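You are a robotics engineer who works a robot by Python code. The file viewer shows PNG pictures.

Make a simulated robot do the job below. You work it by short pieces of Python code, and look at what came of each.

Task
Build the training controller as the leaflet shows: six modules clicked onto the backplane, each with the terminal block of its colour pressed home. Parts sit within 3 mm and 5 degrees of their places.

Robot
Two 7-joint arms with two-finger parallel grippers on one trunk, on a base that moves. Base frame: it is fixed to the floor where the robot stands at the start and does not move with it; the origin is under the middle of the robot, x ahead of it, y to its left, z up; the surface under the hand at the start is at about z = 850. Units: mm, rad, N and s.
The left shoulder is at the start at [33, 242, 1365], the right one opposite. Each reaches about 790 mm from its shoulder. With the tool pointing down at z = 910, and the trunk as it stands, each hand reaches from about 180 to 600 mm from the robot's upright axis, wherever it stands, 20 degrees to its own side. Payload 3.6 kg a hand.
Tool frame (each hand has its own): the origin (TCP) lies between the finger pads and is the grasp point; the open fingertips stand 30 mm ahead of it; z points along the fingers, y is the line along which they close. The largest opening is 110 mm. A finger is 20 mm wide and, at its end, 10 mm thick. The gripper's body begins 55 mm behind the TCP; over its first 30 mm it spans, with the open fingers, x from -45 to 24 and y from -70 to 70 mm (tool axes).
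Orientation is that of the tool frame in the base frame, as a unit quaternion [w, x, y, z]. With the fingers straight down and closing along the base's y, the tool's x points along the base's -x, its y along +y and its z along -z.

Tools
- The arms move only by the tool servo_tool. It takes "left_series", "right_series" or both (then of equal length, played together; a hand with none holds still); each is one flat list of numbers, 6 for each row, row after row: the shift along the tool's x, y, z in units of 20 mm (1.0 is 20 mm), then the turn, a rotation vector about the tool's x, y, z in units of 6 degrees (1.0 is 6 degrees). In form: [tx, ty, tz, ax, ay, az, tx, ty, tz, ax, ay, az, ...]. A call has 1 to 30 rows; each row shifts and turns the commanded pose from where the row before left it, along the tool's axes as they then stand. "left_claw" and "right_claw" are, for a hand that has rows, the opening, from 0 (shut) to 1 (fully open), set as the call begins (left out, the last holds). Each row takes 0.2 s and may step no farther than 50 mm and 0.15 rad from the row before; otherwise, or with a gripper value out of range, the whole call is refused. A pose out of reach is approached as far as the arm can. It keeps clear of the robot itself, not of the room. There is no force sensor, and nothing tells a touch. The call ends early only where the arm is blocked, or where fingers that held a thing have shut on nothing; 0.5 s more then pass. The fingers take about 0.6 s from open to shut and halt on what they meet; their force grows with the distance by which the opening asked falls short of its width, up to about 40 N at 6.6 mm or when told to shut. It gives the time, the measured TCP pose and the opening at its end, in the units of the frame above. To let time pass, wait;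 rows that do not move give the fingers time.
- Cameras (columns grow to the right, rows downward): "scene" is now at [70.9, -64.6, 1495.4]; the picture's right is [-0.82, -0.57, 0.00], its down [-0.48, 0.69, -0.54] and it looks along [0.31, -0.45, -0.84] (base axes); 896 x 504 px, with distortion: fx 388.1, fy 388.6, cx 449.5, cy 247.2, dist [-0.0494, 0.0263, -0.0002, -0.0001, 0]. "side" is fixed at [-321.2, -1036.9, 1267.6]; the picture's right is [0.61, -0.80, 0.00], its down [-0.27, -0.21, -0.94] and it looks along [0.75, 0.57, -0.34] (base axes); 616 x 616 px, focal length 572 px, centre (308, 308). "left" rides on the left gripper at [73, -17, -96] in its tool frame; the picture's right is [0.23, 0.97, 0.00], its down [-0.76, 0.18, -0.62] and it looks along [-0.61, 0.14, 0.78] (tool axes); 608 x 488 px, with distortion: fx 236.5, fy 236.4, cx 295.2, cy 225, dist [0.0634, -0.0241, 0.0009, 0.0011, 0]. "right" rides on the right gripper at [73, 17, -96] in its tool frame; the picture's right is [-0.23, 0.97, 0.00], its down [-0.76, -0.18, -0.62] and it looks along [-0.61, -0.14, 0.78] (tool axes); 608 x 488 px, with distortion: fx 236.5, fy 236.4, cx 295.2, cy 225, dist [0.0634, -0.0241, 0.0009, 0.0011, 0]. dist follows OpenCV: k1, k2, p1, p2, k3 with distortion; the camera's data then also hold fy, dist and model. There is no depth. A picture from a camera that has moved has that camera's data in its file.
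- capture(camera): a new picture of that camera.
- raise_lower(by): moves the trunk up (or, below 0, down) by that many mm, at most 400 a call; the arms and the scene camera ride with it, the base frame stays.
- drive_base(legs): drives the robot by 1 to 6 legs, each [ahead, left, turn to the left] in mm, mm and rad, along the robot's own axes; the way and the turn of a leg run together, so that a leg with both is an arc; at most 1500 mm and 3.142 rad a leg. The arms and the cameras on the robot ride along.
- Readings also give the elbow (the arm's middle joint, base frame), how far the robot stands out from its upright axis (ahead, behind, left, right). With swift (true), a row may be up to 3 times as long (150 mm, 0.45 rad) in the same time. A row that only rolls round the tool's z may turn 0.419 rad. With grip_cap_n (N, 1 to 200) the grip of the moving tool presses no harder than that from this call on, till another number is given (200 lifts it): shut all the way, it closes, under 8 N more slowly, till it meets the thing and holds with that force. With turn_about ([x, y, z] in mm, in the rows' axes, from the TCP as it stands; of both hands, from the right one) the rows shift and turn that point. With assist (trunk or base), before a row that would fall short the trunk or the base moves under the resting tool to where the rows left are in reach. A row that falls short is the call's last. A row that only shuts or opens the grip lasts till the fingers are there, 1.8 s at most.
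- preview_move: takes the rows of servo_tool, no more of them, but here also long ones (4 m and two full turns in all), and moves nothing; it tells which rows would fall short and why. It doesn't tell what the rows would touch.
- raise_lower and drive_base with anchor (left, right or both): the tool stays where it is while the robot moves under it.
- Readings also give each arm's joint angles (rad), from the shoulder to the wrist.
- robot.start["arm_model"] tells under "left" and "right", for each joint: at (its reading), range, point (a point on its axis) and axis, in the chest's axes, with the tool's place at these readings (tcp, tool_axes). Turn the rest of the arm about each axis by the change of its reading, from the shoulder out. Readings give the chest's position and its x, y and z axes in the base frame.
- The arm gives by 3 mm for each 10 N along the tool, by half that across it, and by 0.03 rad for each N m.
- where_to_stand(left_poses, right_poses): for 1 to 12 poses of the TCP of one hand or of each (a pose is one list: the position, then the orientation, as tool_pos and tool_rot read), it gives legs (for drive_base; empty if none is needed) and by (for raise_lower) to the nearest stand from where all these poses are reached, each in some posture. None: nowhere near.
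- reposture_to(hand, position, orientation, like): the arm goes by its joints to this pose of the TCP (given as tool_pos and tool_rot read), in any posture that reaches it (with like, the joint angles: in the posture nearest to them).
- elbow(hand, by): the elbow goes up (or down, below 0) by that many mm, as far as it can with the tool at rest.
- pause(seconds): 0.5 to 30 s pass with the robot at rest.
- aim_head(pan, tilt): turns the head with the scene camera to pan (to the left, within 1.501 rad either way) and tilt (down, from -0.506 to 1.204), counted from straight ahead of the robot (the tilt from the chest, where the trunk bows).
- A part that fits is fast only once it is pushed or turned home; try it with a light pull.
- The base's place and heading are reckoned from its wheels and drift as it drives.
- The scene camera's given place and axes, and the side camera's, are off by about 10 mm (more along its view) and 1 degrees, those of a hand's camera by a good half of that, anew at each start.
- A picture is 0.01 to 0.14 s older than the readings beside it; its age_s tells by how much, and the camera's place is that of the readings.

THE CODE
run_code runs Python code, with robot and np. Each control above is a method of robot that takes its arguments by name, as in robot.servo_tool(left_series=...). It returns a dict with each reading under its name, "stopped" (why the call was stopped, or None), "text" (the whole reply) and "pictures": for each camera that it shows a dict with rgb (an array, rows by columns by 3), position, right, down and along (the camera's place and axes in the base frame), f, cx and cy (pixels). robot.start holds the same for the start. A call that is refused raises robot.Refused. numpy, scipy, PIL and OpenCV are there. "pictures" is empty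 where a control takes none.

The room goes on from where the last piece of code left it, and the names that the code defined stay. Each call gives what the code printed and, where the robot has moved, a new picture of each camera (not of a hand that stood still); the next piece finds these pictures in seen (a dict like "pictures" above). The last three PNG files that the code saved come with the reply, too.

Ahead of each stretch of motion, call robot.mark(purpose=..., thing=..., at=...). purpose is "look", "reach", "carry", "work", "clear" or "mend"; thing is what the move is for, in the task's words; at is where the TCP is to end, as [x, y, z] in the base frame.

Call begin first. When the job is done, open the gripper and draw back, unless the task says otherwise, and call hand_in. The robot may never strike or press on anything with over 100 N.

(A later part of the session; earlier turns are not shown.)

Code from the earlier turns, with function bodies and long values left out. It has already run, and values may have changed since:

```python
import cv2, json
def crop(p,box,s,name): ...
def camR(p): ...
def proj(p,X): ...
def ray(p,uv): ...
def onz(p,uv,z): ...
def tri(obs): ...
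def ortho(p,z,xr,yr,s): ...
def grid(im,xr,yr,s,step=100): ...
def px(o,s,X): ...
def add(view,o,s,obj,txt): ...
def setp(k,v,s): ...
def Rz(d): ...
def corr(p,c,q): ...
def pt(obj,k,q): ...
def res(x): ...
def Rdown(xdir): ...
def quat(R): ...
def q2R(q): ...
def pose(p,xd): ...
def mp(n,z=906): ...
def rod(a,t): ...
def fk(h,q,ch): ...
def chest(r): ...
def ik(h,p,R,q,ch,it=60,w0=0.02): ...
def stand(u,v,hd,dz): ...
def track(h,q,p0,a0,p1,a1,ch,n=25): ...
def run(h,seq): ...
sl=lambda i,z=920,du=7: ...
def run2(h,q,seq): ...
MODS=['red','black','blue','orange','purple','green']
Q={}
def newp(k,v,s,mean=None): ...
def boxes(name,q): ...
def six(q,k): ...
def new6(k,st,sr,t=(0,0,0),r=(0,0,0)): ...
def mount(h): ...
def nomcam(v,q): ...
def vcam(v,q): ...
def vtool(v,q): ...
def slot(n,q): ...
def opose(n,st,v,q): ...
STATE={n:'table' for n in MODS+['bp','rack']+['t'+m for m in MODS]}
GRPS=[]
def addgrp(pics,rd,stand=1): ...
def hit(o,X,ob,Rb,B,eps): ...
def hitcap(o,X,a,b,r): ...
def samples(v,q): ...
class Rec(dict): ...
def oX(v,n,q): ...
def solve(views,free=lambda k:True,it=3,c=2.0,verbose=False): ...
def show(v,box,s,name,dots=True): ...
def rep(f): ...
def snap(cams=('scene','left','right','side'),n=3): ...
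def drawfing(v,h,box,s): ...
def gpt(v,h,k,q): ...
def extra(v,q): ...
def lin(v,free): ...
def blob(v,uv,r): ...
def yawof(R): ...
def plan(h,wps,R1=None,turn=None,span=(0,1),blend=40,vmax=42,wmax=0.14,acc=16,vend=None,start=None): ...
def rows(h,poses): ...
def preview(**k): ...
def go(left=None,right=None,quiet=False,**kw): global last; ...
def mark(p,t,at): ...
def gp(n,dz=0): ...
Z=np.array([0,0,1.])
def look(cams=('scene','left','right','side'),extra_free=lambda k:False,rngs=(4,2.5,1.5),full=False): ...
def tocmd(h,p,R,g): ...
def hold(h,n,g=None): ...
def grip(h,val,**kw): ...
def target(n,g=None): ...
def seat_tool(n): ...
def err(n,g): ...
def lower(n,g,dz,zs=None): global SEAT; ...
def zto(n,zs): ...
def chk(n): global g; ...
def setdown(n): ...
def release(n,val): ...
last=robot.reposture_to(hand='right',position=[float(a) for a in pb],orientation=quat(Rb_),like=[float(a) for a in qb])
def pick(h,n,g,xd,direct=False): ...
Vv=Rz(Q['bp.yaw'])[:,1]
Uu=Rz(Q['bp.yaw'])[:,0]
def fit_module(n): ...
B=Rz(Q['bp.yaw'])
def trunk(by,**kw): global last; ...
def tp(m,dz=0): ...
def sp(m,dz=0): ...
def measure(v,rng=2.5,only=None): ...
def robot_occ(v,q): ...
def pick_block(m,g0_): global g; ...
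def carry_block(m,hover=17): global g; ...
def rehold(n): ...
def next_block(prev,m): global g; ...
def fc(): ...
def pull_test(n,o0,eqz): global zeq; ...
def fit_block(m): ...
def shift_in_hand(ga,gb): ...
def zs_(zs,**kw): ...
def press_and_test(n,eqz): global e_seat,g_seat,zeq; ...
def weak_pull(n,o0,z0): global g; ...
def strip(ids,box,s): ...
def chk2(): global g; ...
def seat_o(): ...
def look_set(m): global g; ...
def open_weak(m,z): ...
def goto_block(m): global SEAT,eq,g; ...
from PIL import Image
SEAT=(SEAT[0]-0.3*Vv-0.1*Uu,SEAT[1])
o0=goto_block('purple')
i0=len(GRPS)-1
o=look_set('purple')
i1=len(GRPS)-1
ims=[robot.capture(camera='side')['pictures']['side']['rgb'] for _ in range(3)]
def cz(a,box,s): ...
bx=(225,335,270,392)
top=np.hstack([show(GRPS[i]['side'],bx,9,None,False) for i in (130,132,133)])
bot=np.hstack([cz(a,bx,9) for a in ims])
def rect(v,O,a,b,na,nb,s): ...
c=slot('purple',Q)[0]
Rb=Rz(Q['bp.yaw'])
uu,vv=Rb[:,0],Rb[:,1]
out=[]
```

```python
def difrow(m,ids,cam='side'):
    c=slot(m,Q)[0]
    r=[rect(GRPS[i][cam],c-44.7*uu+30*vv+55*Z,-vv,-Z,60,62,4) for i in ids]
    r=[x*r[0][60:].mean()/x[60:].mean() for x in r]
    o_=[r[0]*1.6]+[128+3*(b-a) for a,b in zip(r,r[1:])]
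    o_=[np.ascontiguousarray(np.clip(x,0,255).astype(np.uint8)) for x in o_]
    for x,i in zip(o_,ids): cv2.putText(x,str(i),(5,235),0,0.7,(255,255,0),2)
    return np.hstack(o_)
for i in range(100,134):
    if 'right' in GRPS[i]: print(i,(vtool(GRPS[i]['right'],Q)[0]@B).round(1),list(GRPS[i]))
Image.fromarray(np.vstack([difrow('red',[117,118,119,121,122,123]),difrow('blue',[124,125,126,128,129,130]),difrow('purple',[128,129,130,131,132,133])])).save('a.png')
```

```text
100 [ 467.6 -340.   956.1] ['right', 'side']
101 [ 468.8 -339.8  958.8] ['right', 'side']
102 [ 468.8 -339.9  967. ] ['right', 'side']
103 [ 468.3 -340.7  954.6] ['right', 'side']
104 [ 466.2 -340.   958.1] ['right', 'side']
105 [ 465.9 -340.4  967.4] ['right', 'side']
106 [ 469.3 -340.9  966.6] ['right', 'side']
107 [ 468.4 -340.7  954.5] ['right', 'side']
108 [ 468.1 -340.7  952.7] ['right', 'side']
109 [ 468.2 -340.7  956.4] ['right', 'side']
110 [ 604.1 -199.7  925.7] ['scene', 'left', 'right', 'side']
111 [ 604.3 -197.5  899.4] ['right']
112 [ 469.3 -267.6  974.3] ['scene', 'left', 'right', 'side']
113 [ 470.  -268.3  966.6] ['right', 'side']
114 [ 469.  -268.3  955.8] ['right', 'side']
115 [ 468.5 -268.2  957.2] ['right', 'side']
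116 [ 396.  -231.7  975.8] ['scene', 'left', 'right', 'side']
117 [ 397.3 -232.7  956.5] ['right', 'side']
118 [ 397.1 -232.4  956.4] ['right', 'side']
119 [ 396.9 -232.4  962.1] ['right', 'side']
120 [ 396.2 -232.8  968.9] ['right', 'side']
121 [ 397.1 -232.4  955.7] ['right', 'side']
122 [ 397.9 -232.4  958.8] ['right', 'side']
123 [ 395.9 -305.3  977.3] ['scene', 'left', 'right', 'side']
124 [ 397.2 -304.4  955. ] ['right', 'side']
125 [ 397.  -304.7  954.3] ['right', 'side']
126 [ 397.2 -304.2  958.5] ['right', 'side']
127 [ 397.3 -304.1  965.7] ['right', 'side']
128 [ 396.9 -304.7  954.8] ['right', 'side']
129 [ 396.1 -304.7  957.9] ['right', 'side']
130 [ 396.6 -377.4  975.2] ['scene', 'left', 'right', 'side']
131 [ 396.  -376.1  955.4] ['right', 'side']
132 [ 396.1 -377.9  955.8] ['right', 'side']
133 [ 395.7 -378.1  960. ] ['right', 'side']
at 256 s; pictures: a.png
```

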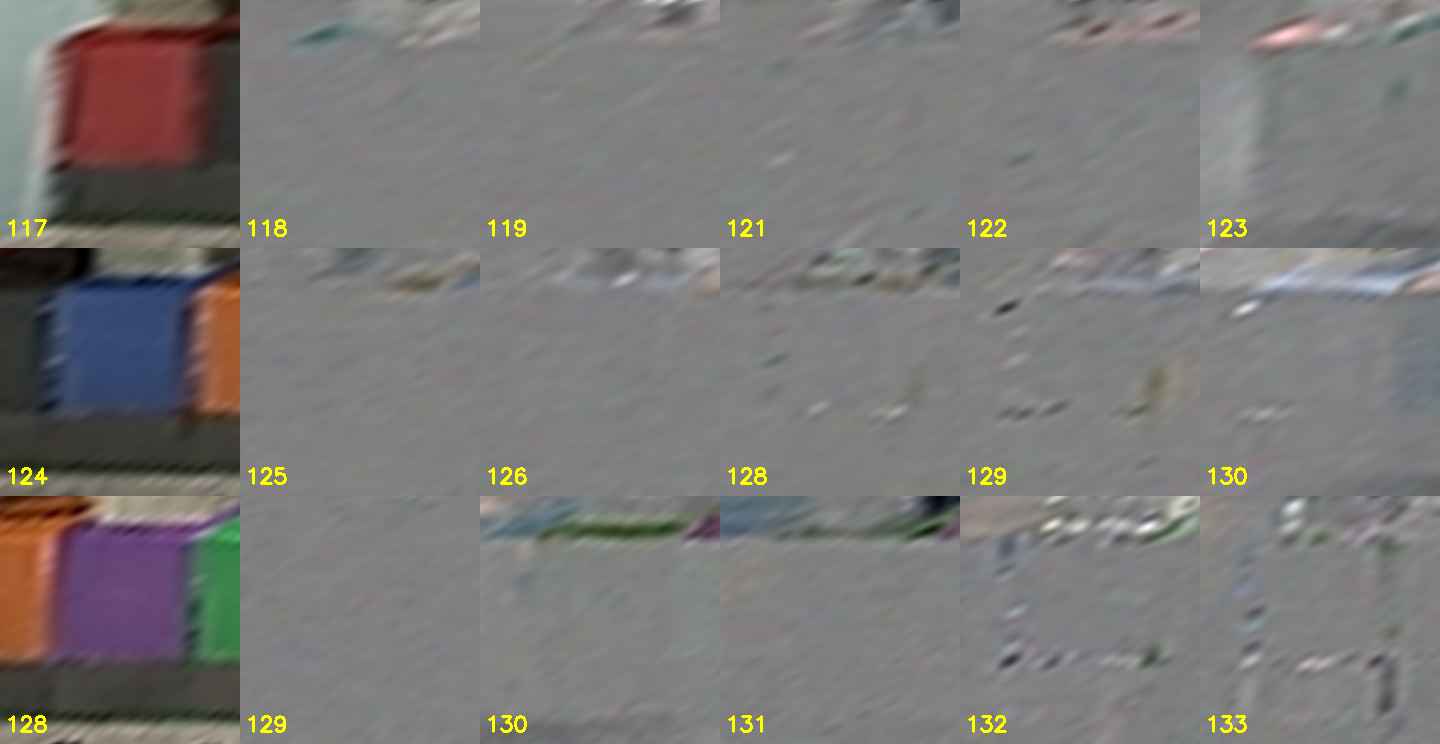

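```python
ids=[i for i in range(len(GRPS)) if 'side' in GRPS[i]]
def sim(i):
    v=GRPS[i]['side'];return np.asarray(v['pic'].get('avg',v['pic']['rgb']),np.float32)
camS=vcam(GRPS[130]['side'],Q)
def fmask(m,hw=13):
    c=slot(m,Q)[0]-44.7*uu
    P=proj(camS,[c+hw*vv+5*Z,c-hw*vv+5*Z,c-hw*vv+24*Z,c+hw*vv+24*Z])
    M=np.zeros((616,616),np.uint8);cv2.fillPoly(M,[np.round(P).astype(np.int32)],1);return M>0
def dmet(m,i,j):
    M=fmask(m);a=sim(i)[M];b=sim(j)[M];a=a*b.mean(0)/a.mean(0);d=(a-b).mean(1);return np.sqrt((d**2).mean())
print(MODS)
for i in ids:
    G=GRPS[i];st=G['side']['state']
    if not any(isinstance(st[m],tuple) and st[m][0]=='set' for m in MODS): continue
    s=' '.join(f'{dmet(m,i,130):5.1f}' if isinstance(st[m],tuple) else '    -' for m in MODS)
    held=[n for n in st if isinstance(st[n],tuple) and st[n][0]=='held']
    hs=[h for h in('left','right') if h in G]
    h=st[held[0]][1] if held and st[held[0]][1] in G else (hs[-1] if hs else None)
    print(f'{i:3d}',s,held,h,(vtool(G[h],Q)[0]@B).round(1) if h else '')
```

```text
3   1.0   1.0   1.8  17.1     -     - ['orange'] right [ 431.  -344.5  927.9]
 24   1.0   0.9   1.8  17.7     -     - ['orange'] right [ 432.7 -341.1  925. ]
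 25   0.9   1.0   3.1  12.1     -     - ['orange'] right [ 432.6 -341.7  912.2]
 26   1.0   1.0   3.4  11.9     -     - ['orange'] right [ 432.6 -341.7  912. ]
 27   0.8   0.9   3.5  11.9     -     - ['orange'] right [ 432.6 -341.7  912. ]
 28   0.9   1.0   0.7   1.3     -     - [] right [ 341.5 -621.2  947.6]
 30   0.9   0.9   0.7   4.7  24.0     - ['purple'] right [ 431.1 -380.9  929.5]
 31   0.9   0.9   0.7   7.2  18.3     - ['purple'] right [ 432.6 -377.7  924.2]
 32   1.0   1.0   0.7   9.1  11.5     - ['purple'] right [ 432.5 -377.8  912.1]
 33   1.1   0.9   0.8   8.9  11.5     - ['purple'] right [ 432.5 -377.8  912. ]
 34   0.8   0.9   0.7   8.8  11.6     - ['purple'] right [ 432.5 -377.8  912. ]
 35   0.9   0.9   0.8   1.0   1.2     - [] right [ 766.8 -564.1 1015.2]
 36   0.8   0.7   0.8   0.9   1.1     - [] right [ 767.  -564.2  954.6]
 38   0.8   0.8   0.9   1.1   1.5  47.0 ['green'] right [ 433.6 -418.4  927.5]
 39   0.8   0.8   0.9   1.3   3.3  48.4 ['green'] right [ 432.5 -414.4  923.2]
 40   0.9   0.8   0.9   1.2  24.0   5.1 ['green'] right [ 432.6 -414.1  911.2]
 41   0.9   0.8   0.9   1.1  36.5   5.6 ['green'] right [ 432.7 -414.2  911.2]
 42   0.8   0.7   0.9   1.0   0.8   0.8 [] right [ 601.7 -348.1  926.8]
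 44   1.3   0.9   1.0   0.9   0.9   0.8 ['tred'] right [ 397.2 -231.2  973.8]
 45   1.4   0.9   1.0   1.0   1.0   0.8 ['tred'] right [ 396.  -232.   966.5]
 46   1.3   0.9   1.0   0.9   1.0   0.8 ['tred'] right [ 395.6 -232.6  956. ]
 47   1.3   1.0   1.0   0.9   0.9   0.8 ['tred'] right [ 395.5 -232.5  955.9]
 48   1.4   0.9   0.9   0.9   0.9   0.9 ['tred'] right [ 395.4 -232.8  959.7]
 49   1.4   1.0   0.9   0.9   0.9   0.8 ['tred'] right [ 395.4 -232.8  959.7]
 50   1.4   0.9   1.0   0.9   0.9   0.9 ['tred'] right [ 395.4 -233.   968.9]
 51   2.1   1.0   1.0   1.0   1.0   0.8 ['tred'] right [ 394.9 -232.5  955.9]
 52   1.3   0.9   0.9   0.9   1.0   0.8 ['tred'] right [ 395.  -232.5  955.9]
 53   1.4   1.0   0.9   0.9   0.9   0.8 ['tred'] right [ 395.  -232.6  956. ]
 54   1.4   0.9   1.0   0.9   0.9   0.9 ['tred'] right [ 395.1 -232.5  956. ]
 55   0.8   0.7   0.8   1.0   0.8   0.9 [] right [ 600.4 -448.1  926.9]
 57   0.9   0.8   0.7   1.1   0.8   0.8 ['tblue'] right [ 394.2 -303.1  973.1]
 58   1.0   0.9   0.7   0.9   0.8   0.8 ['tblue'] right [ 394.4 -304.5  967.4]
 59   0.9   0.9   2.4   1.0   0.8   0.7 ['tblue'] right [ 394.4 -304.7  955.6]
 60   1.0   0.9   1.0   1.0   0.9   0.7 ['tblue'] right [ 394.4 -304.5  957.9]
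 61   1.0   0.9   0.7   1.1   0.9   0.9 ['tblue'] right [ 393.8 -304.4  959. ]
 62   0.9   0.9   0.7   1.0   0.8   0.9 ['tblue'] right [ 393.4 -304.8  968.7]
 63   0.9   0.9   2.6   1.0   0.9   0.9 ['tblue'] right [ 394.2 -304.6  955.5]
 64   0.9   0.9   2.2   0.9   0.8   0.8 ['tblue'] right [ 394.3 -304.6  955.5]
 65   0.9   1.0   0.8   1.0   0.8   0.7 ['tblue'] right [ 394.3 -304.6  955.6]
 66   0.8   0.7   0.7   0.9   0.8   0.9 [] right [ 599.9 -396.6  927.3]
 68   0.6   0.7   0.8   0.9   0.8   0.9 ['tpurple'] right [ 395.4 -376.8  972. ]
 69   0.6   0.7   0.7   0.9   0.8   0.9 ['tpurple'] right [ 395.8 -376.3  966.8]
 70   0.7   0.8   0.7   0.9   1.3   0.9 ['tpurple'] right [ 395.4 -377.6  955.2]
 71   0.7   0.8   0.7   1.1   0.8   0.8 ['tpurple'] right [ 395.5 -377.6  955.1]
 72   0.8   0.8   0.9   0.9   1.0   0.9 [] right [ 602.8 -297.1  925.9]
 74   0.8   0.7   0.8   0.9   0.8   0.9 ['tgreen'] right [ 469.  -411.6  972.9]
 75   0.7   0.7   0.7   0.9   0.8   0.8 ['tgreen'] right [ 468.3 -413.2  968.1]
 76   0.8   0.7   0.7   0.9   0.9   0.9 ['tgreen'] right [ 468.4 -413.7  956. ]
 77   0.8   0.8   0.8   0.8   0.8   1.1 ['tgreen'] right [ 468.3 -413.6  956.3]
 78   0.8   0.7   0.7   0.9   0.8   1.6 ['tgreen'] right [ 467.8 -414.4  956.8]
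 79   0.8   0.8   0.7   1.0   1.3  17.7 ['tgreen'] right [ 466.9 -414.4  967.8]
 80   0.9   0.7   0.8   0.9   0.8   2.0 ['tgreen'] right [ 468.6 -413.6  956.4]
 81   0.9   0.7   0.7   0.9   0.8   1.5 ['tgreen'] right [ 468.6 -413.6  956.4]
 82   0.8   0.7   0.7   1.0   0.8   1.4 ['tgreen'] right [ 468.6 -413.6  956.4]
 83   0.8   0.7   0.7   0.9   0.8   1.4 ['tgreen'] right [ 468.6 -413.5  956.4]
 84   0.8   0.8   0.7   0.9   0.9   1.5 ['tgreen'] right [ 468.6 -413.6  956.4]
 85   0.8   0.7   0.8   0.9   0.9   1.5 ['tgreen'] right [ 468.6 -413.6  956.4]
 86   0.8   0.7   0.8   0.9   0.9   1.5 ['tgreen'] right [ 469.1 -413.2  959.1]
 87   0.9   0.7   0.8   0.9   0.8   1.6 ['tgreen'] right [ 469.2 -413.8  968. ]
 88   0.8   0.7   0.7   0.9   0.9   1.6 ['tgreen'] right [ 468.4 -413.6  956.4]
 89   0.8   0.7   0.7   0.9   0.8   4.3 ['tgreen'] right [ 468.3 -413.1  958.3]
 90   0.8   0.7   0.8   0.9   1.0  17.2 ['tgreen'] right [ 468.8 -413.2  968.3]
 91   0.8   0.7   0.8   0.9   0.8   1.2 ['tgreen'] right [ 468.3 -413.5  956.5]
 92   0.8   0.7   0.8   0.9   0.9   0.9 ['tgreen'] right [ 468.4 -413.5  956.5]
 93   0.7   0.8   0.7   0.9   0.8   0.9 ['tgreen'] right [ 468.4 -413.5  956.5]
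 94   0.8   0.7   0.8   0.9   0.9   0.9 [] right [ 605.  -246.2  926.8]
 96   0.7   0.7   0.9   0.9   0.8   0.7 ['torange'] right [ 466.9 -341.7  972.1]
 97   0.6   0.8   0.9   0.9   0.8   0.8 ['torange'] right [ 466.5 -340.7  966.5]
 98   0.8   0.8   0.8   1.0   0.9   0.8 ['torange'] right [ 467.9 -340.8  954.4]
 99   0.7   0.8   0.7   1.1   0.9   0.7 ['torange'] right [ 467.8 -340.8  954.5]
100   0.7   0.8   1.1   6.4   0.8   0.7 ['torange'] right [ 467.6 -340.   956.1]
101   0.8   0.7   1.3  12.4   0.9   0.8 ['torange'] right [ 468.8 -339.8  958.8]
102   0.7   0.8   1.2  15.7   1.2   0.8 ['torange'] right [ 468.8 -339.9  967. ]
103   0.8   0.8   0.8   1.3   0.7   0.7 ['torange'] right [ 468.3 -340.7  954.6]
104   0.7   0.8   0.9   7.6   0.9   0.8 [] right [ 466.2 -340.   958.1]
105   0.8   0.8   0.9  17.4   1.2   0.8 ['orange', 'torange'] right [ 465.9 -340.4  967.4]
106   0.8   0.8   1.4  14.7   1.1   0.8 ['orange', 'torange'] right [ 469.3 -340.9  966.6]
107   0.7   0.8   0.8   1.3   0.7   0.8 ['orange', 'torange'] right [ 468.4 -340.7  954.5]
108   0.7   0.8   0.7   1.3   0.7   0.8 [] right [ 468.1 -340.7  952.7]
109   0.7   0.8   0.8   0.9   0.8   0.8 [] right [ 468.2 -340.7  956.4]
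110   0.8   0.7   0.8   0.7   0.9   0.8 [] right [ 604.1 -199.7  925.7]
112   0.8   0.7   0.7   0.8   1.0   0.8 ['tblack'] right [ 469.3 -267.6  974.3]
113   0.9   0.6   0.8   0.8   0.9   0.7 ['tblack'] right [ 470.  -268.3  966.6]
114   0.9   0.7   0.8   0.8   1.0   0.8 ['tblack'] right [ 469.  -268.3  955.8]
115   0.9   0.7   0.8   0.7   0.9   0.7 [] right [ 468.5 -268.2  957.2]
116   1.2   0.9   0.9   0.9   0.8   0.8 [] right [ 396.  -231.7  975.8]
117   1.3   0.9   0.9   0.8   0.8   0.7 [] right [ 397.3 -232.7  956.5]
118   1.3   1.0   0.8   0.8   0.8   0.7 [] right [ 397.1 -232.4  956.4]
119   1.4   0.9   1.0   0.7   0.8   0.7 [] right [ 396.9 -232.4  962.1]
120   1.3   0.8   0.9   0.7   0.8   0.8 [] right [ 396.2 -232.8  968.9]
121   1.4   1.0   0.9   0.7   0.9   0.8 [] right [ 397.1 -232.4  955.7]
122   1.3   1.0   1.0   0.8   0.8   0.7 [] right [ 397.9 -232.4  958.8]
123   1.0   0.8   0.6   0.9   0.7   0.7 [] right [ 395.9 -305.3  977.3]
124   0.9   0.8   0.7   0.8   0.8   0.7 [] right [ 397.2 -304.4  955. ]
125   0.8   0.9   0.8   0.9   0.7   0.8 [] right [ 397.  -304.7  954.3]
126   0.9   0.9   0.6   0.8   0.7   0.8 [] right [ 397.2 -304.2  958.5]
127   0.9   0.8   0.8   0.8   0.7   0.7 [] right [ 397.3 -304.1  965.7]
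128   0.9   0.8   2.1   0.8   0.7   0.8 [] right [ 396.9 -304.7  954.8]
129   0.9   0.8   1.0   0.8   0.7   0.7 [] right [ 396.1 -304.7  957.9]
130   0.0   0.0   0.0   0.0   0.0   0.0 [] right [ 396.6 -377.4  975.2]
131   0.7   0.6   0.6   0.8   0.7   0.7 [] right [ 396.  -376.1  955.4]
132   0.6   0.7   0.5   0.8   2.4   0.9 [] right [ 396.1 -377.9  955.8]
133   0.7   0.6   0.5   0.9   3.9   1.2 [] right [ 395.7 -378.1  960. ]
at 256 s; pictures: none, as the robot has not moved
```

```python
mark('work','purple module',sp('purple',7))
o1=o.copy()
zs_([4.5,4.5,4.5,5.5,6.5,7,7,7],right_claw=0,grip_cap_n=2.5)
o=look_set('purple');print('tool moved',(o-o1)@B,'width',last['right_grip_width'])
i2=len(GRPS)-1
print([round(float(dmet(m,i2,130)),1) for m in MODS])
Image.fromarray(strip([i0,i1,i2],(225,300,305,390),5.5)).save('a.png')
Image.fromarray(np.hstack([show(GRPS[i]['right'],(240,130,350,240),6,None,False) for i in (i1,i2)])).save('b.png')
```

```text
right 8 rows t 257.7 pos [229.4, -496.2, 961.9] meas-cmd [-0.4   2.09 -1.78] [ 0.22 -0.09 -0.24] grip 23.7 q [ 0.76  0.73 -1.3   2.38  1.65 -2.2   2.55] chest 1304.3
v134right n225 med0.15 | v134side n111 med0.11
right fit [ 229.58 -496.48  962.71] fit-cmd [-0.23  1.81 -0.98] [ 0.14 -0.25 -0.07]
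   x_purple134 [-0.04  0.29  2.83]
   x_tpurple134 [ 0.37  0.66 -3.71]
tool moved [-0.23  0.21  2.66] width 23.7
[0.6, 0.7, 0.5, 1.0, 4.2, 1.2]
at 258 s; pictures: scene, side, a.png, b.png
```

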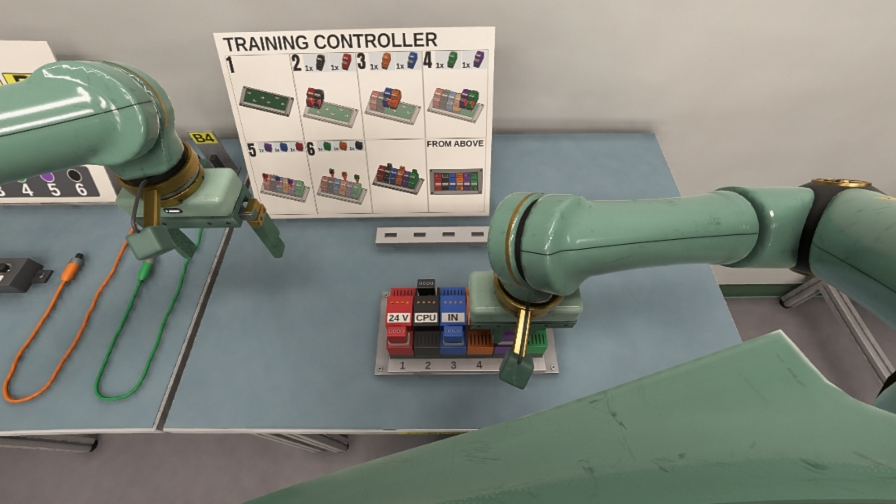

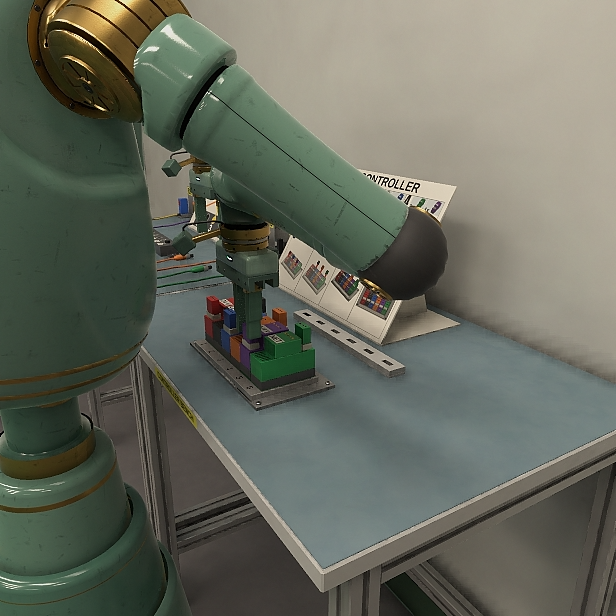

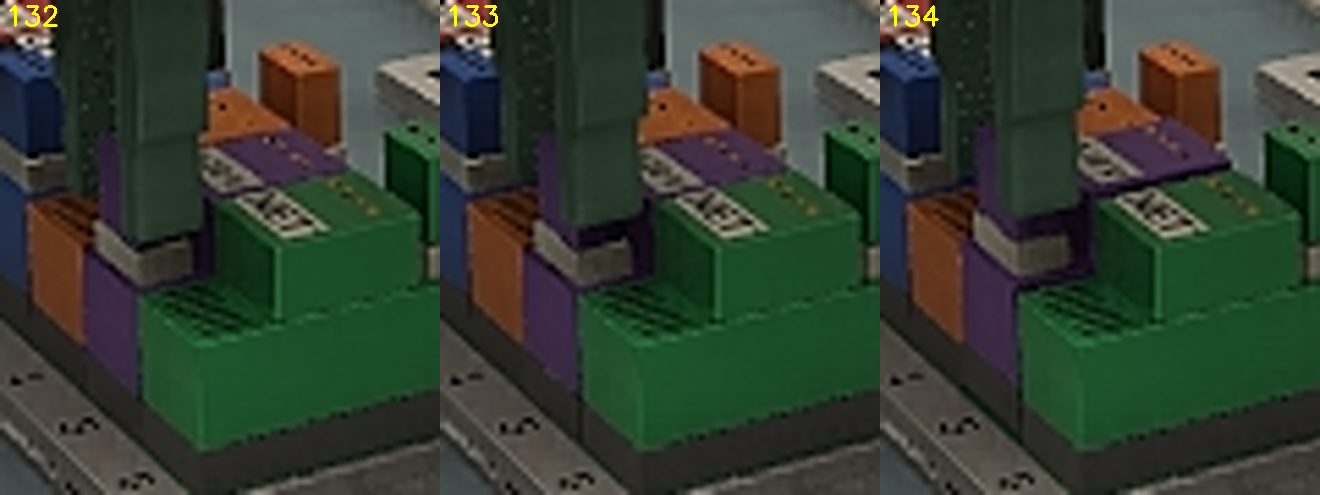

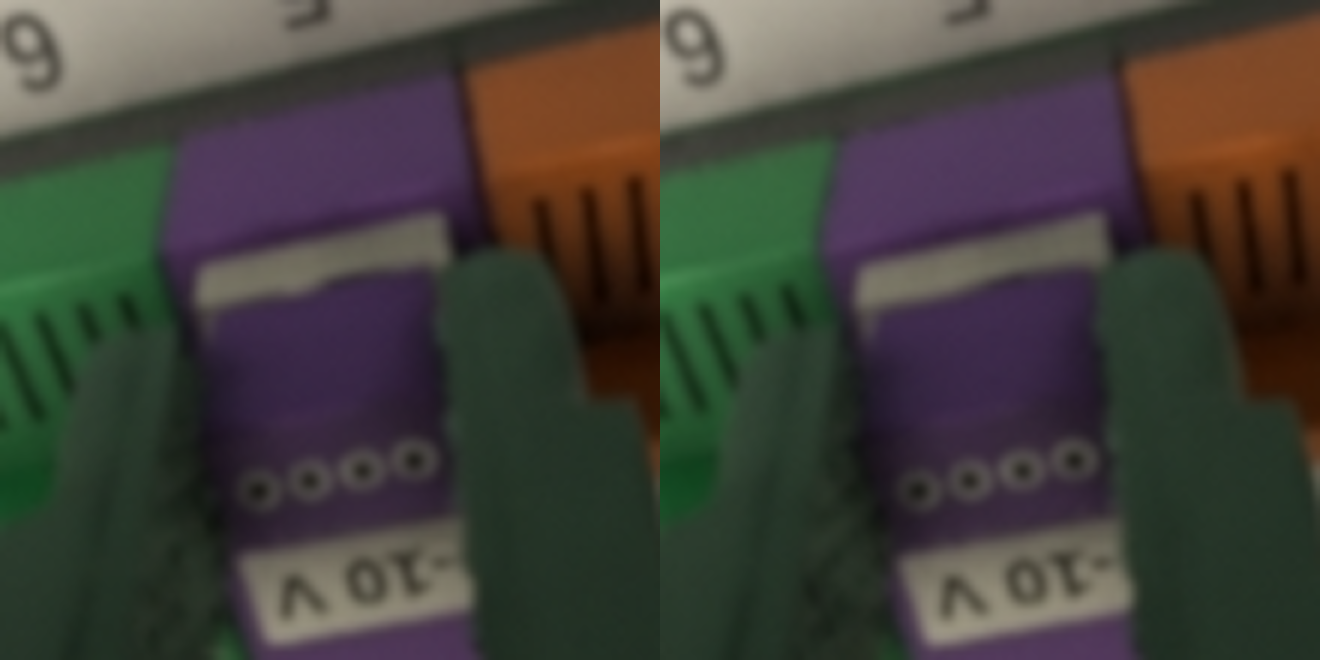

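```python
SEAT=(SEAT[0]+4.5*Z,SEAT[1])
keepP={k:STATE[k] for k in('purple','tpurple')}
mark('mend','purple module',o1+12*Z)
zs_([2.5,2.5,2.5,5,8,11,12.5,12.5],right_claw=0,grip_cap_n=200)
# fit the lifted module as a set part with its own free offset
k2='x_purple_up';new6(k2,(1,1,3),1.0,[0,0.3,12.5],[0,0,0]);STATE['purple']=('set',k2)
g=look(('right','side'),lambda k:k.startswith(k2));STATE.update(keepP)
o=vtool(g['right'],Q)[0];print('tool rel seat',(o-o1)@B,'width',last['right_grip_width'])
print([round(float(Q[f'{k2}.{a}{i}']),2) for a in 'tr' for i in range(3)])
print('nominal',[round(float(Q[f's_purple.{a}{i}']),2) for a in 'tr' for i in range(3)])
i3=len(GRPS)-1
Image.fromarray(strip([i1,i2,i3],(225,300,305,390),5.5)).save('a.png')
Image.fromarray(np.hstack([show(GRPS[i]['right'],(240,130,350,270),5,None,d) for i,d in ((i2,False),(i3,False),(i3,True))])).save('b.png')
```

```text
right 8 rows t 259.4 pos [229.9, -497.1, 973.0] meas-cmd [ 0.1   1.19 -0.68] [ 0.22 -0.09 -0.24] grip 22.8 q [ 0.79  0.72 -1.29  2.4   1.71 -2.24  2.59] chest 1302.8
v135right n216 med0.14 | v135side n118 med0.11
right fit [ 229.56 -496.66  972.68] fit-cmd [-0.24  1.63 -1.01] [ 0.18 -0.07 -0.06]
tool rel seat [-0.18  0.04 12.63] width 22.8
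[-0.5, -0.07, 13.07, 0.61, 0.17, 0.01]
nominal [0.07, 0.37, 0.51, 0.08, 0.17, 0.39]
at 260 s; pictures: scene, right, side, a.png, b.png
```

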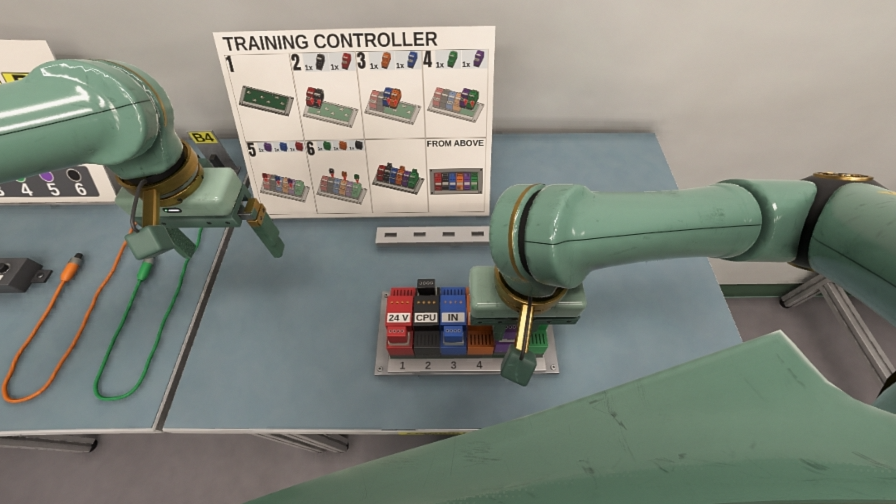

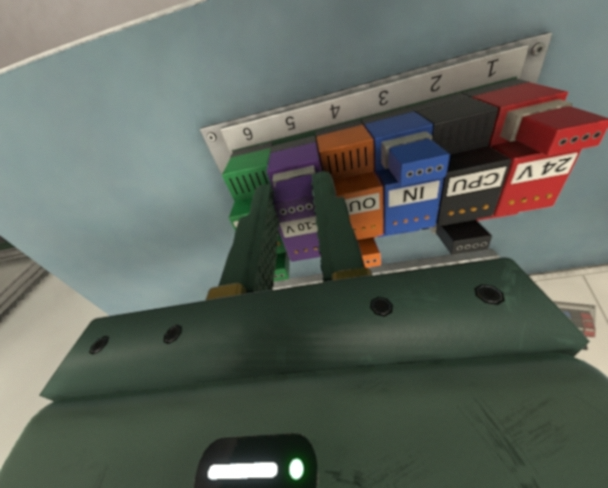

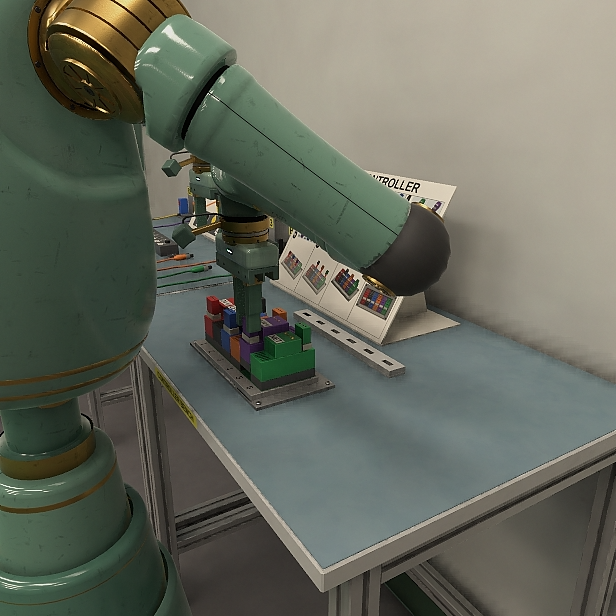

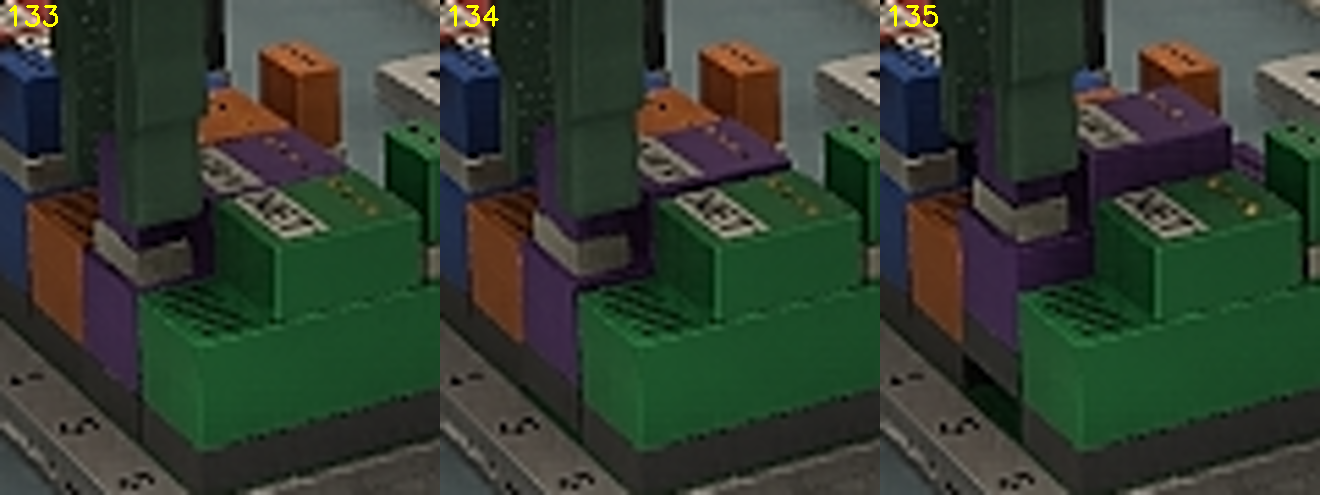

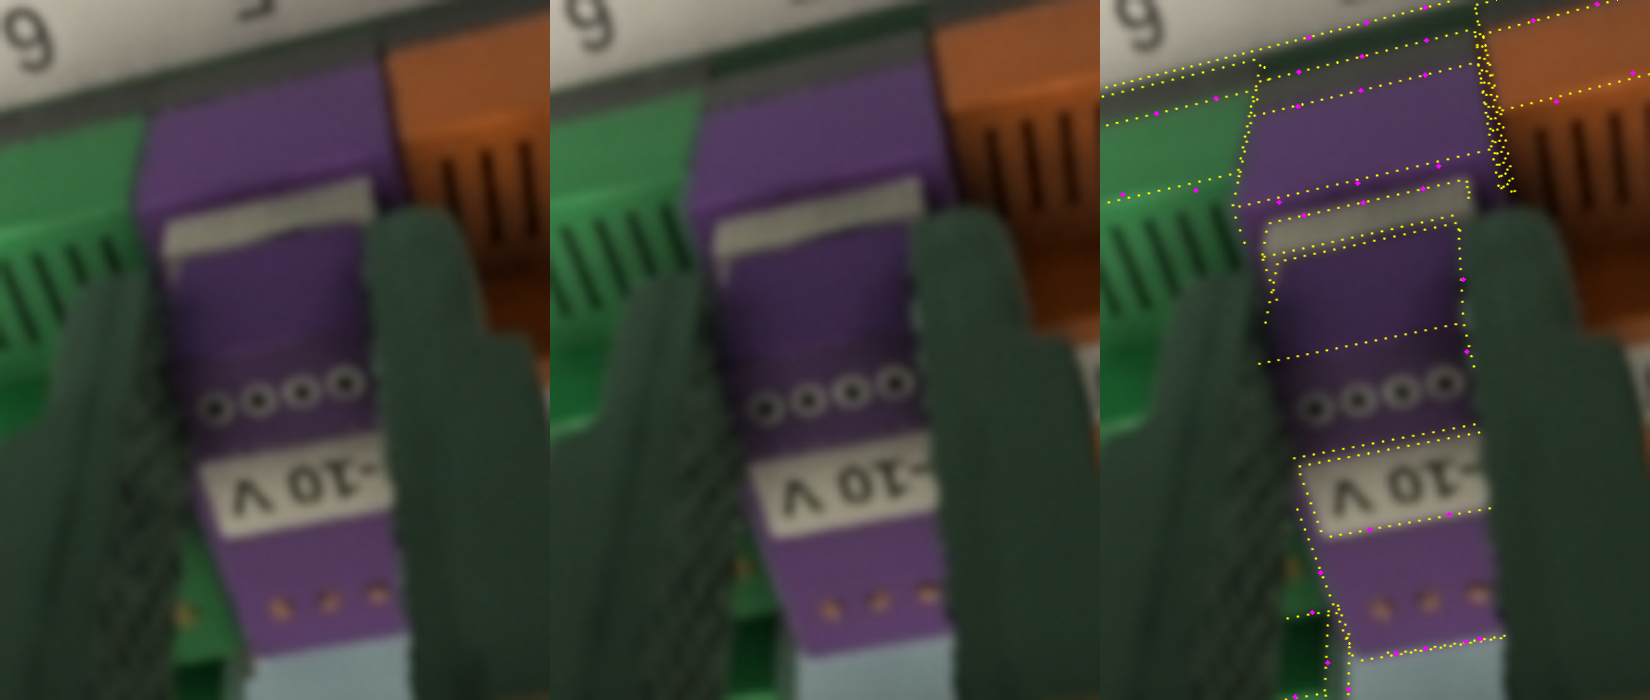

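```python
SEAT=(SEAT[0]+0.35*Uu+0.35*Vv,SEAT[1])
mark('work','purple module',o1)
zs_([10,7.5,5,2,-1,-4,-6.5,-8.5,-8.5,-8.5,-5,-3,-3])
o=look_set('purple');print('tool rel seat',(o-o1)@B,'width',last['right_grip_width'])
i4=len(GRPS)-1
def dmet(m,i,j):
    M=fmask(m);a=sim(i)[M];b=sim(j)[M];a=a*b.mean()/a.mean();d=a-b;return np.sqrt((d**2).mean())
for i in (131,132,133,134,135,i4): print(i,[round(float(dmet(m,i,130)),1) for m in MODS])
Image.fromarray(strip([131,i3,i4],(225,300,305,390),5.5)).save('a.png')
Image.fromarray(np.hstack([show(GRPS[i]['right'],(240,130,350,270),5,None,False) for i in (i1,i4)])).save('b.png')
```

```text
right 13 rows t 262.2 pos [231.5, -497.3, 959.2] meas-cmd [1.24 0.79 1.02] [ 0.22 -0.09 -0.24] grip 22.8 q [ 0.75  0.72 -1.29  2.38  1.65 -2.21  2.54] chest 1302.0
v136right n220 med0.15 | v136side n115 med0.12
right fit [ 230.25 -496.35  960.14] fit-cmd [-0.01  1.75  1.96] [ 0.12 -0.2  -0.09]
   x_purple136 [0.31 0.26 0.05]
   x_tpurple136 [ 0.41 -0.01  0.86]
tool rel seat [0.34 0.58 0.1 ] width 22.8
131 [0.8, 0.6, 0.7, 0.9, 0.8, 0.7]
132 [0.7, 0.8, 0.6, 0.8, 2.5, 0.9]
133 [0.8, 0.6, 0.6, 0.9, 3.9, 1.2]
134 [0.7, 0.7, 0.6, 1.0, 4.7, 1.3]
135 [0.6, 0.7, 0.8, 1.4, 20.9, 1.2]
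136 [0.7, 0.7, 0.7, 0.8, 2.5, 1.2]
at 262 s; pictures: scene, right, side, a.png, b.png
```

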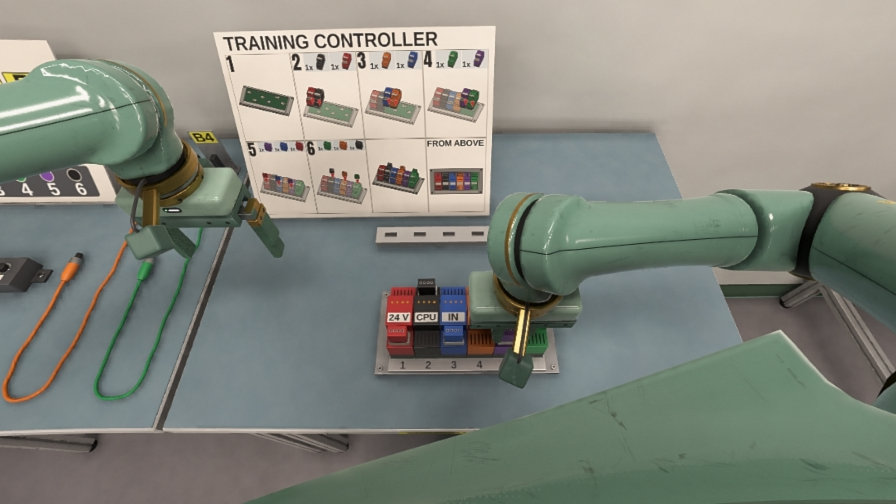

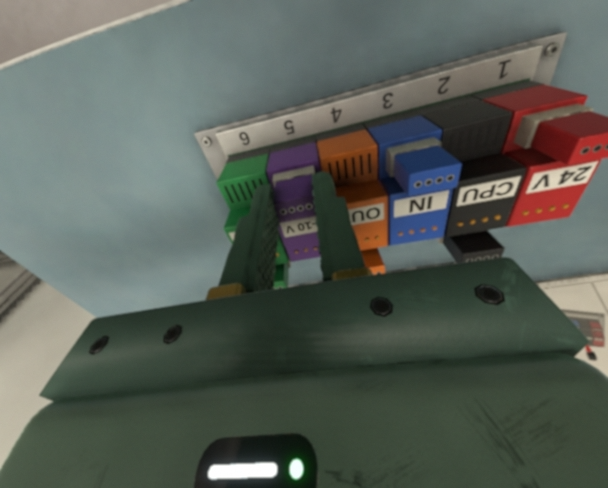

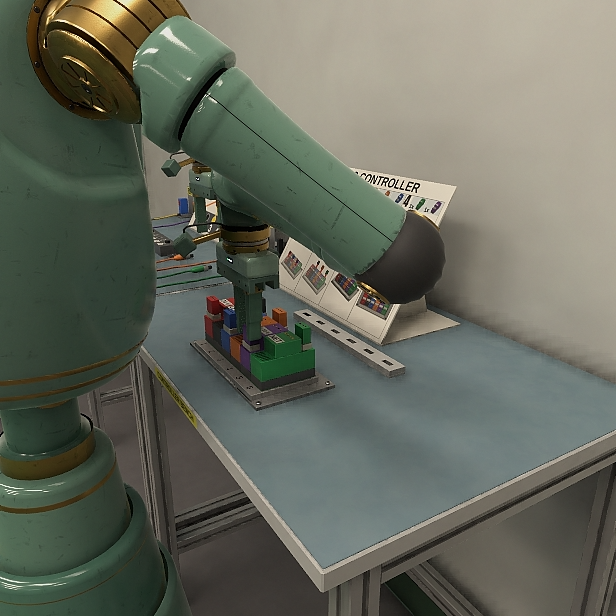

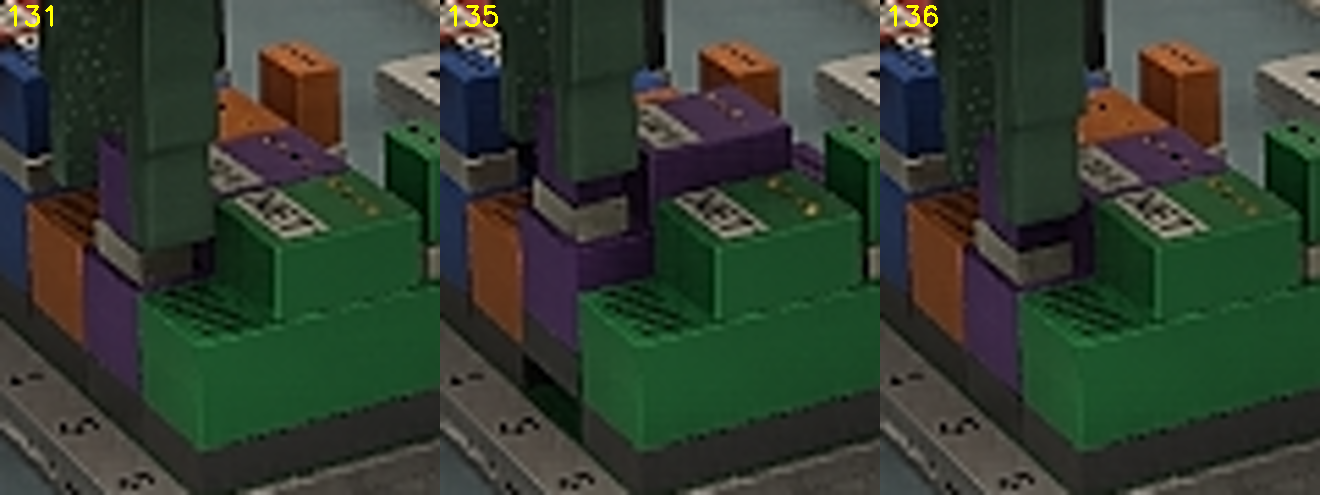

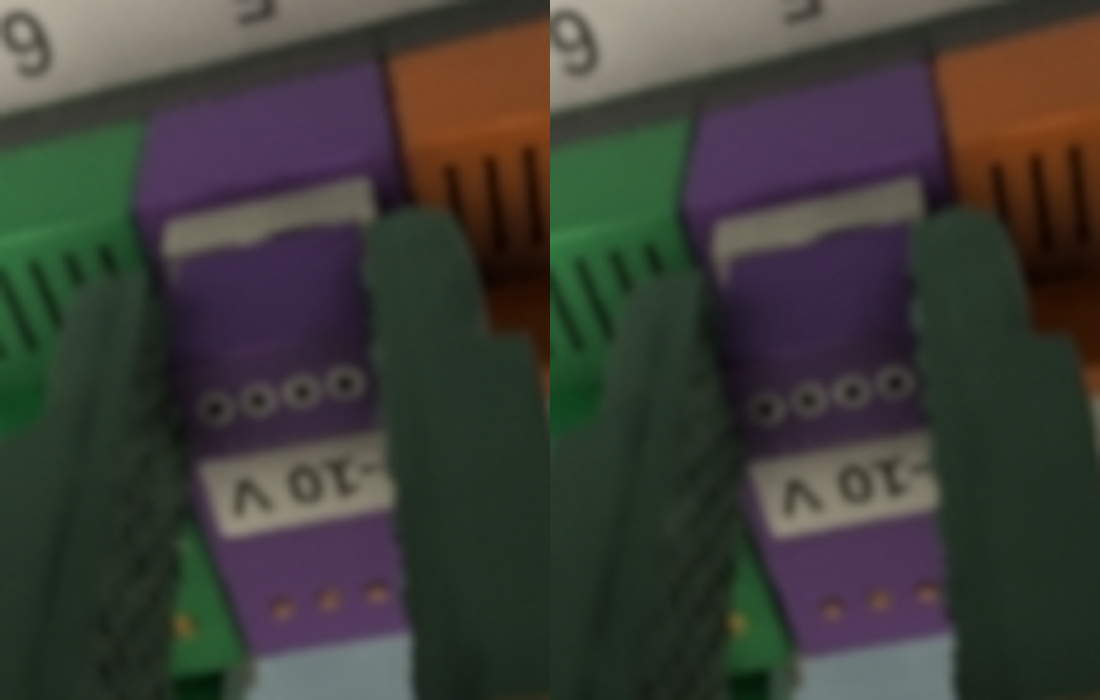

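```python
mark('work','purple module',o1+4*Z)
o2=o.copy()
zs_([-2]*4+[-1,0,1,2,3,4,4.5,4.5,4.5],grip_cap_n=1.5)
o=look_set('purple');print('tool moved',(o-o2)@B,'width',last['right_grip_width'])
i5=len(GRPS)-1
print(i5,[round(float(dmet(m,i5,130)),1) for m in MODS])
Image.fromarray(strip([131,i4,i5],(225,300,305,390),5.5)).save('a.png')
Image.fromarray(np.hstack([show(GRPS[i]['right'],(240,130,350,270),5,None,False) for i in (i4,i5)])).save('b.png')
```

```text
right 13 rows t 264.9 pos [230.4, -495.7, 964.2] meas-cmd [ 0.14  2.39 -1.48] [-0.25 -0.12 -0.13] grip 23.4 q [ 0.77  0.72 -1.3   2.39  1.68 -2.22  2.57] chest 1302.8
v137right n220 med0.13 | v137side n118 med0.12
right fit [ 230.   -496.33  965.04] fit-cmd [-0.25  1.76 -0.64] [-0.12 -0.17 -0.06]
   x_purple137 [0.23 0.52 0.38]
   x_tpurple137 [ 0.36  0.32 -1.6 ]
tool moved [-0.23 -0.08  4.9 ] width 23.4
137 [0.6, 0.6, 0.7, 0.8, 2.3, 1.0]
at 265 s; pictures: scene, right, side, a.png, b.png
```

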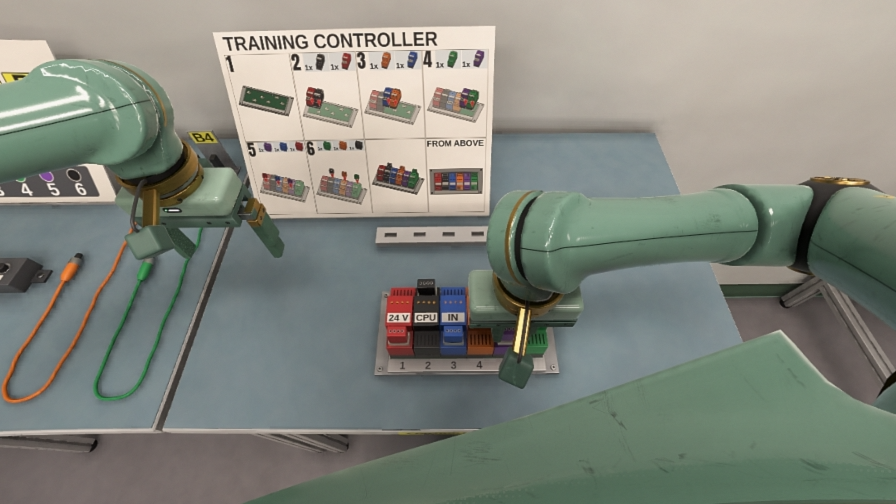

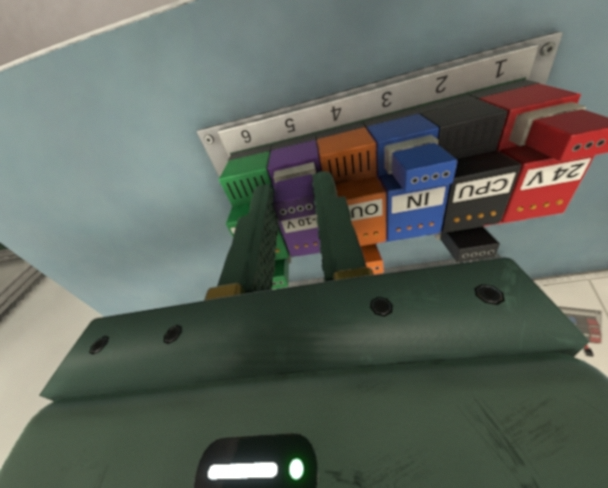

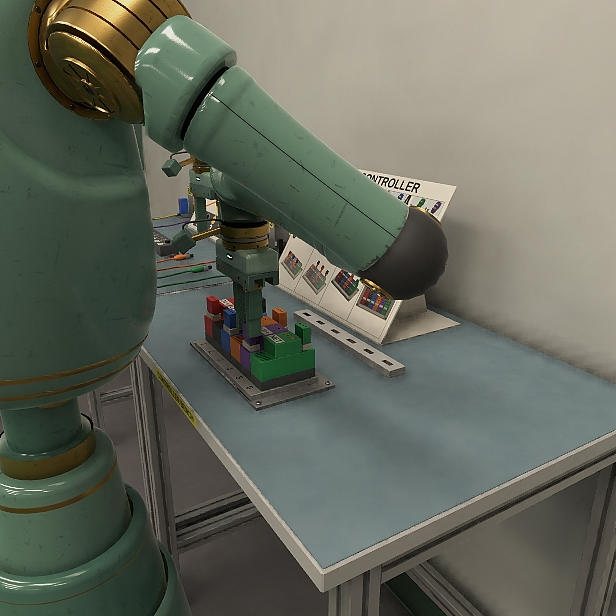

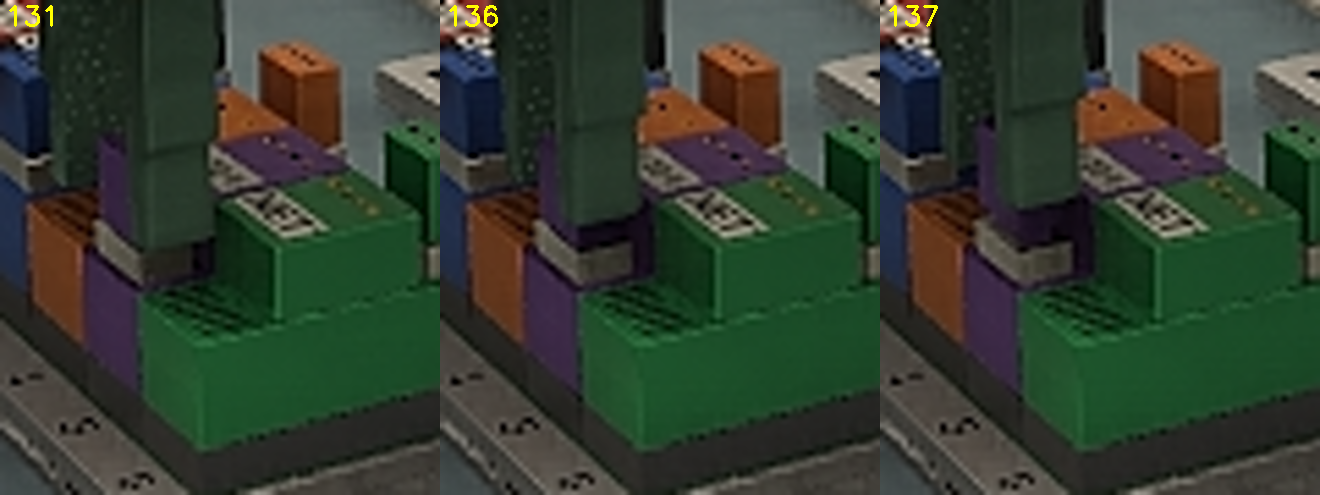

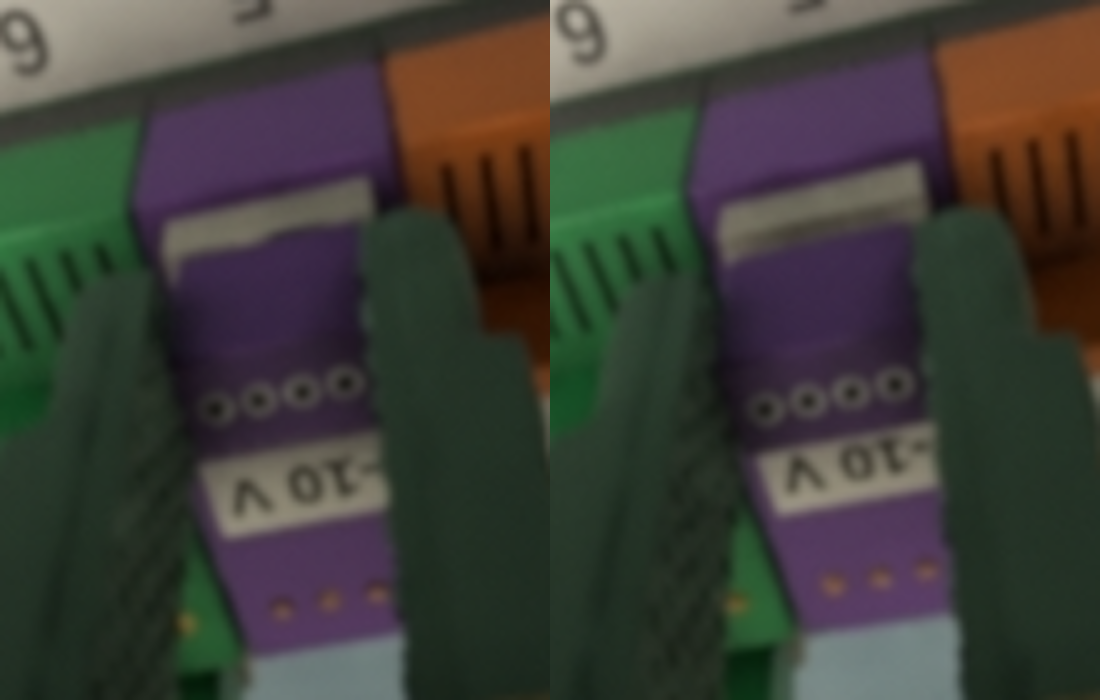

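```python
for m in MODS: print(m,[round(float(Q[f's_{m}.{a}{i}']),2) for a in 'tr' for i in range(3)])
for k in ('x_purple132','x_purple133','x_purple136','x_purple137'): print(k,[round(float(Q[f'{k}.{a}{i}']),2) for a in 'tr' for i in range(3)])
print('136-137',dmet('purple',136,137))
def fullrow(m,pairs,s=6):
    c=slot(m,Q)[0];P=proj(camS,[c+a*uu*46+b*vv*19+h*Z for a in(-1,1) for b in(-1,1) for h in(0,68)])
    x0,y0=np.floor(P.min(0)).astype(int)-1;x1,y1=x0+62,y0+66
    o_=[sim(pairs[0][1])[y0:y1,x0:x1]*1.6]
    for i,j in pairs:
        a=sim(i)[y0:y1,x0:x1];b=sim(j)[y0:y1,x0:x1];k=np.median(b/np.maximum(a,1));o_.append(128+5*(a*k-b))
    o_=[cv2.resize(np.clip(x,0,255).astype(np.uint8),None,fx=s,fy=s,interpolation=cv2.INTER_NEAREST) for x in o_]
    for x,p in zip(o_[1:],pairs): cv2.putText(x,f'{p[0]}-{p[1]}',(5,x.shape[0]-8),0,0.7,(255,255,0),2)
    return np.hstack(o_)
Image.fromarray(np.vstack([fullrow('purple',[(42,130),(66,72),(137,130),(136,137)],5),fullrow('green',[(42,130),(72,94),(87,75),(137,130)],5),fullrow('orange',[(42,110),(94,110),(109,110),(137,130)],5)])).save('a.png')
```

```text
red [0.16, -0.24, 0.56, 0.05, 0.11, 0.04]
black [0.13, -0.25, 0.62, -0.07, 0.08, 0.39]
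blue [0.06, 0.17, 0.63, 0.18, 0.13, 0.01]
orange [0.14, -0.37, 0.55, -0.41, 0.08, 0.01]
purple [0.07, 0.37, 0.51, 0.08, 0.17, 0.39]
green [-0.06, 0.51, 0.56, 0.09, 0.26, -0.11]
x_purple132 [0.02, 0.12, 0.26, 0.32, 0.2, 0.43]
x_purple133 [0.12, 0.5, -0.17, 0.0, 0.17, 0.2]
x_purple136 [0.31, 0.26, 0.05, 0.2, 0.2, 0.33]
x_purple137 [0.23, 0.52, 0.38, 0.06, 0.16, 0.25]
136-137 1.031417
at 265 s; pictures: a.png
```

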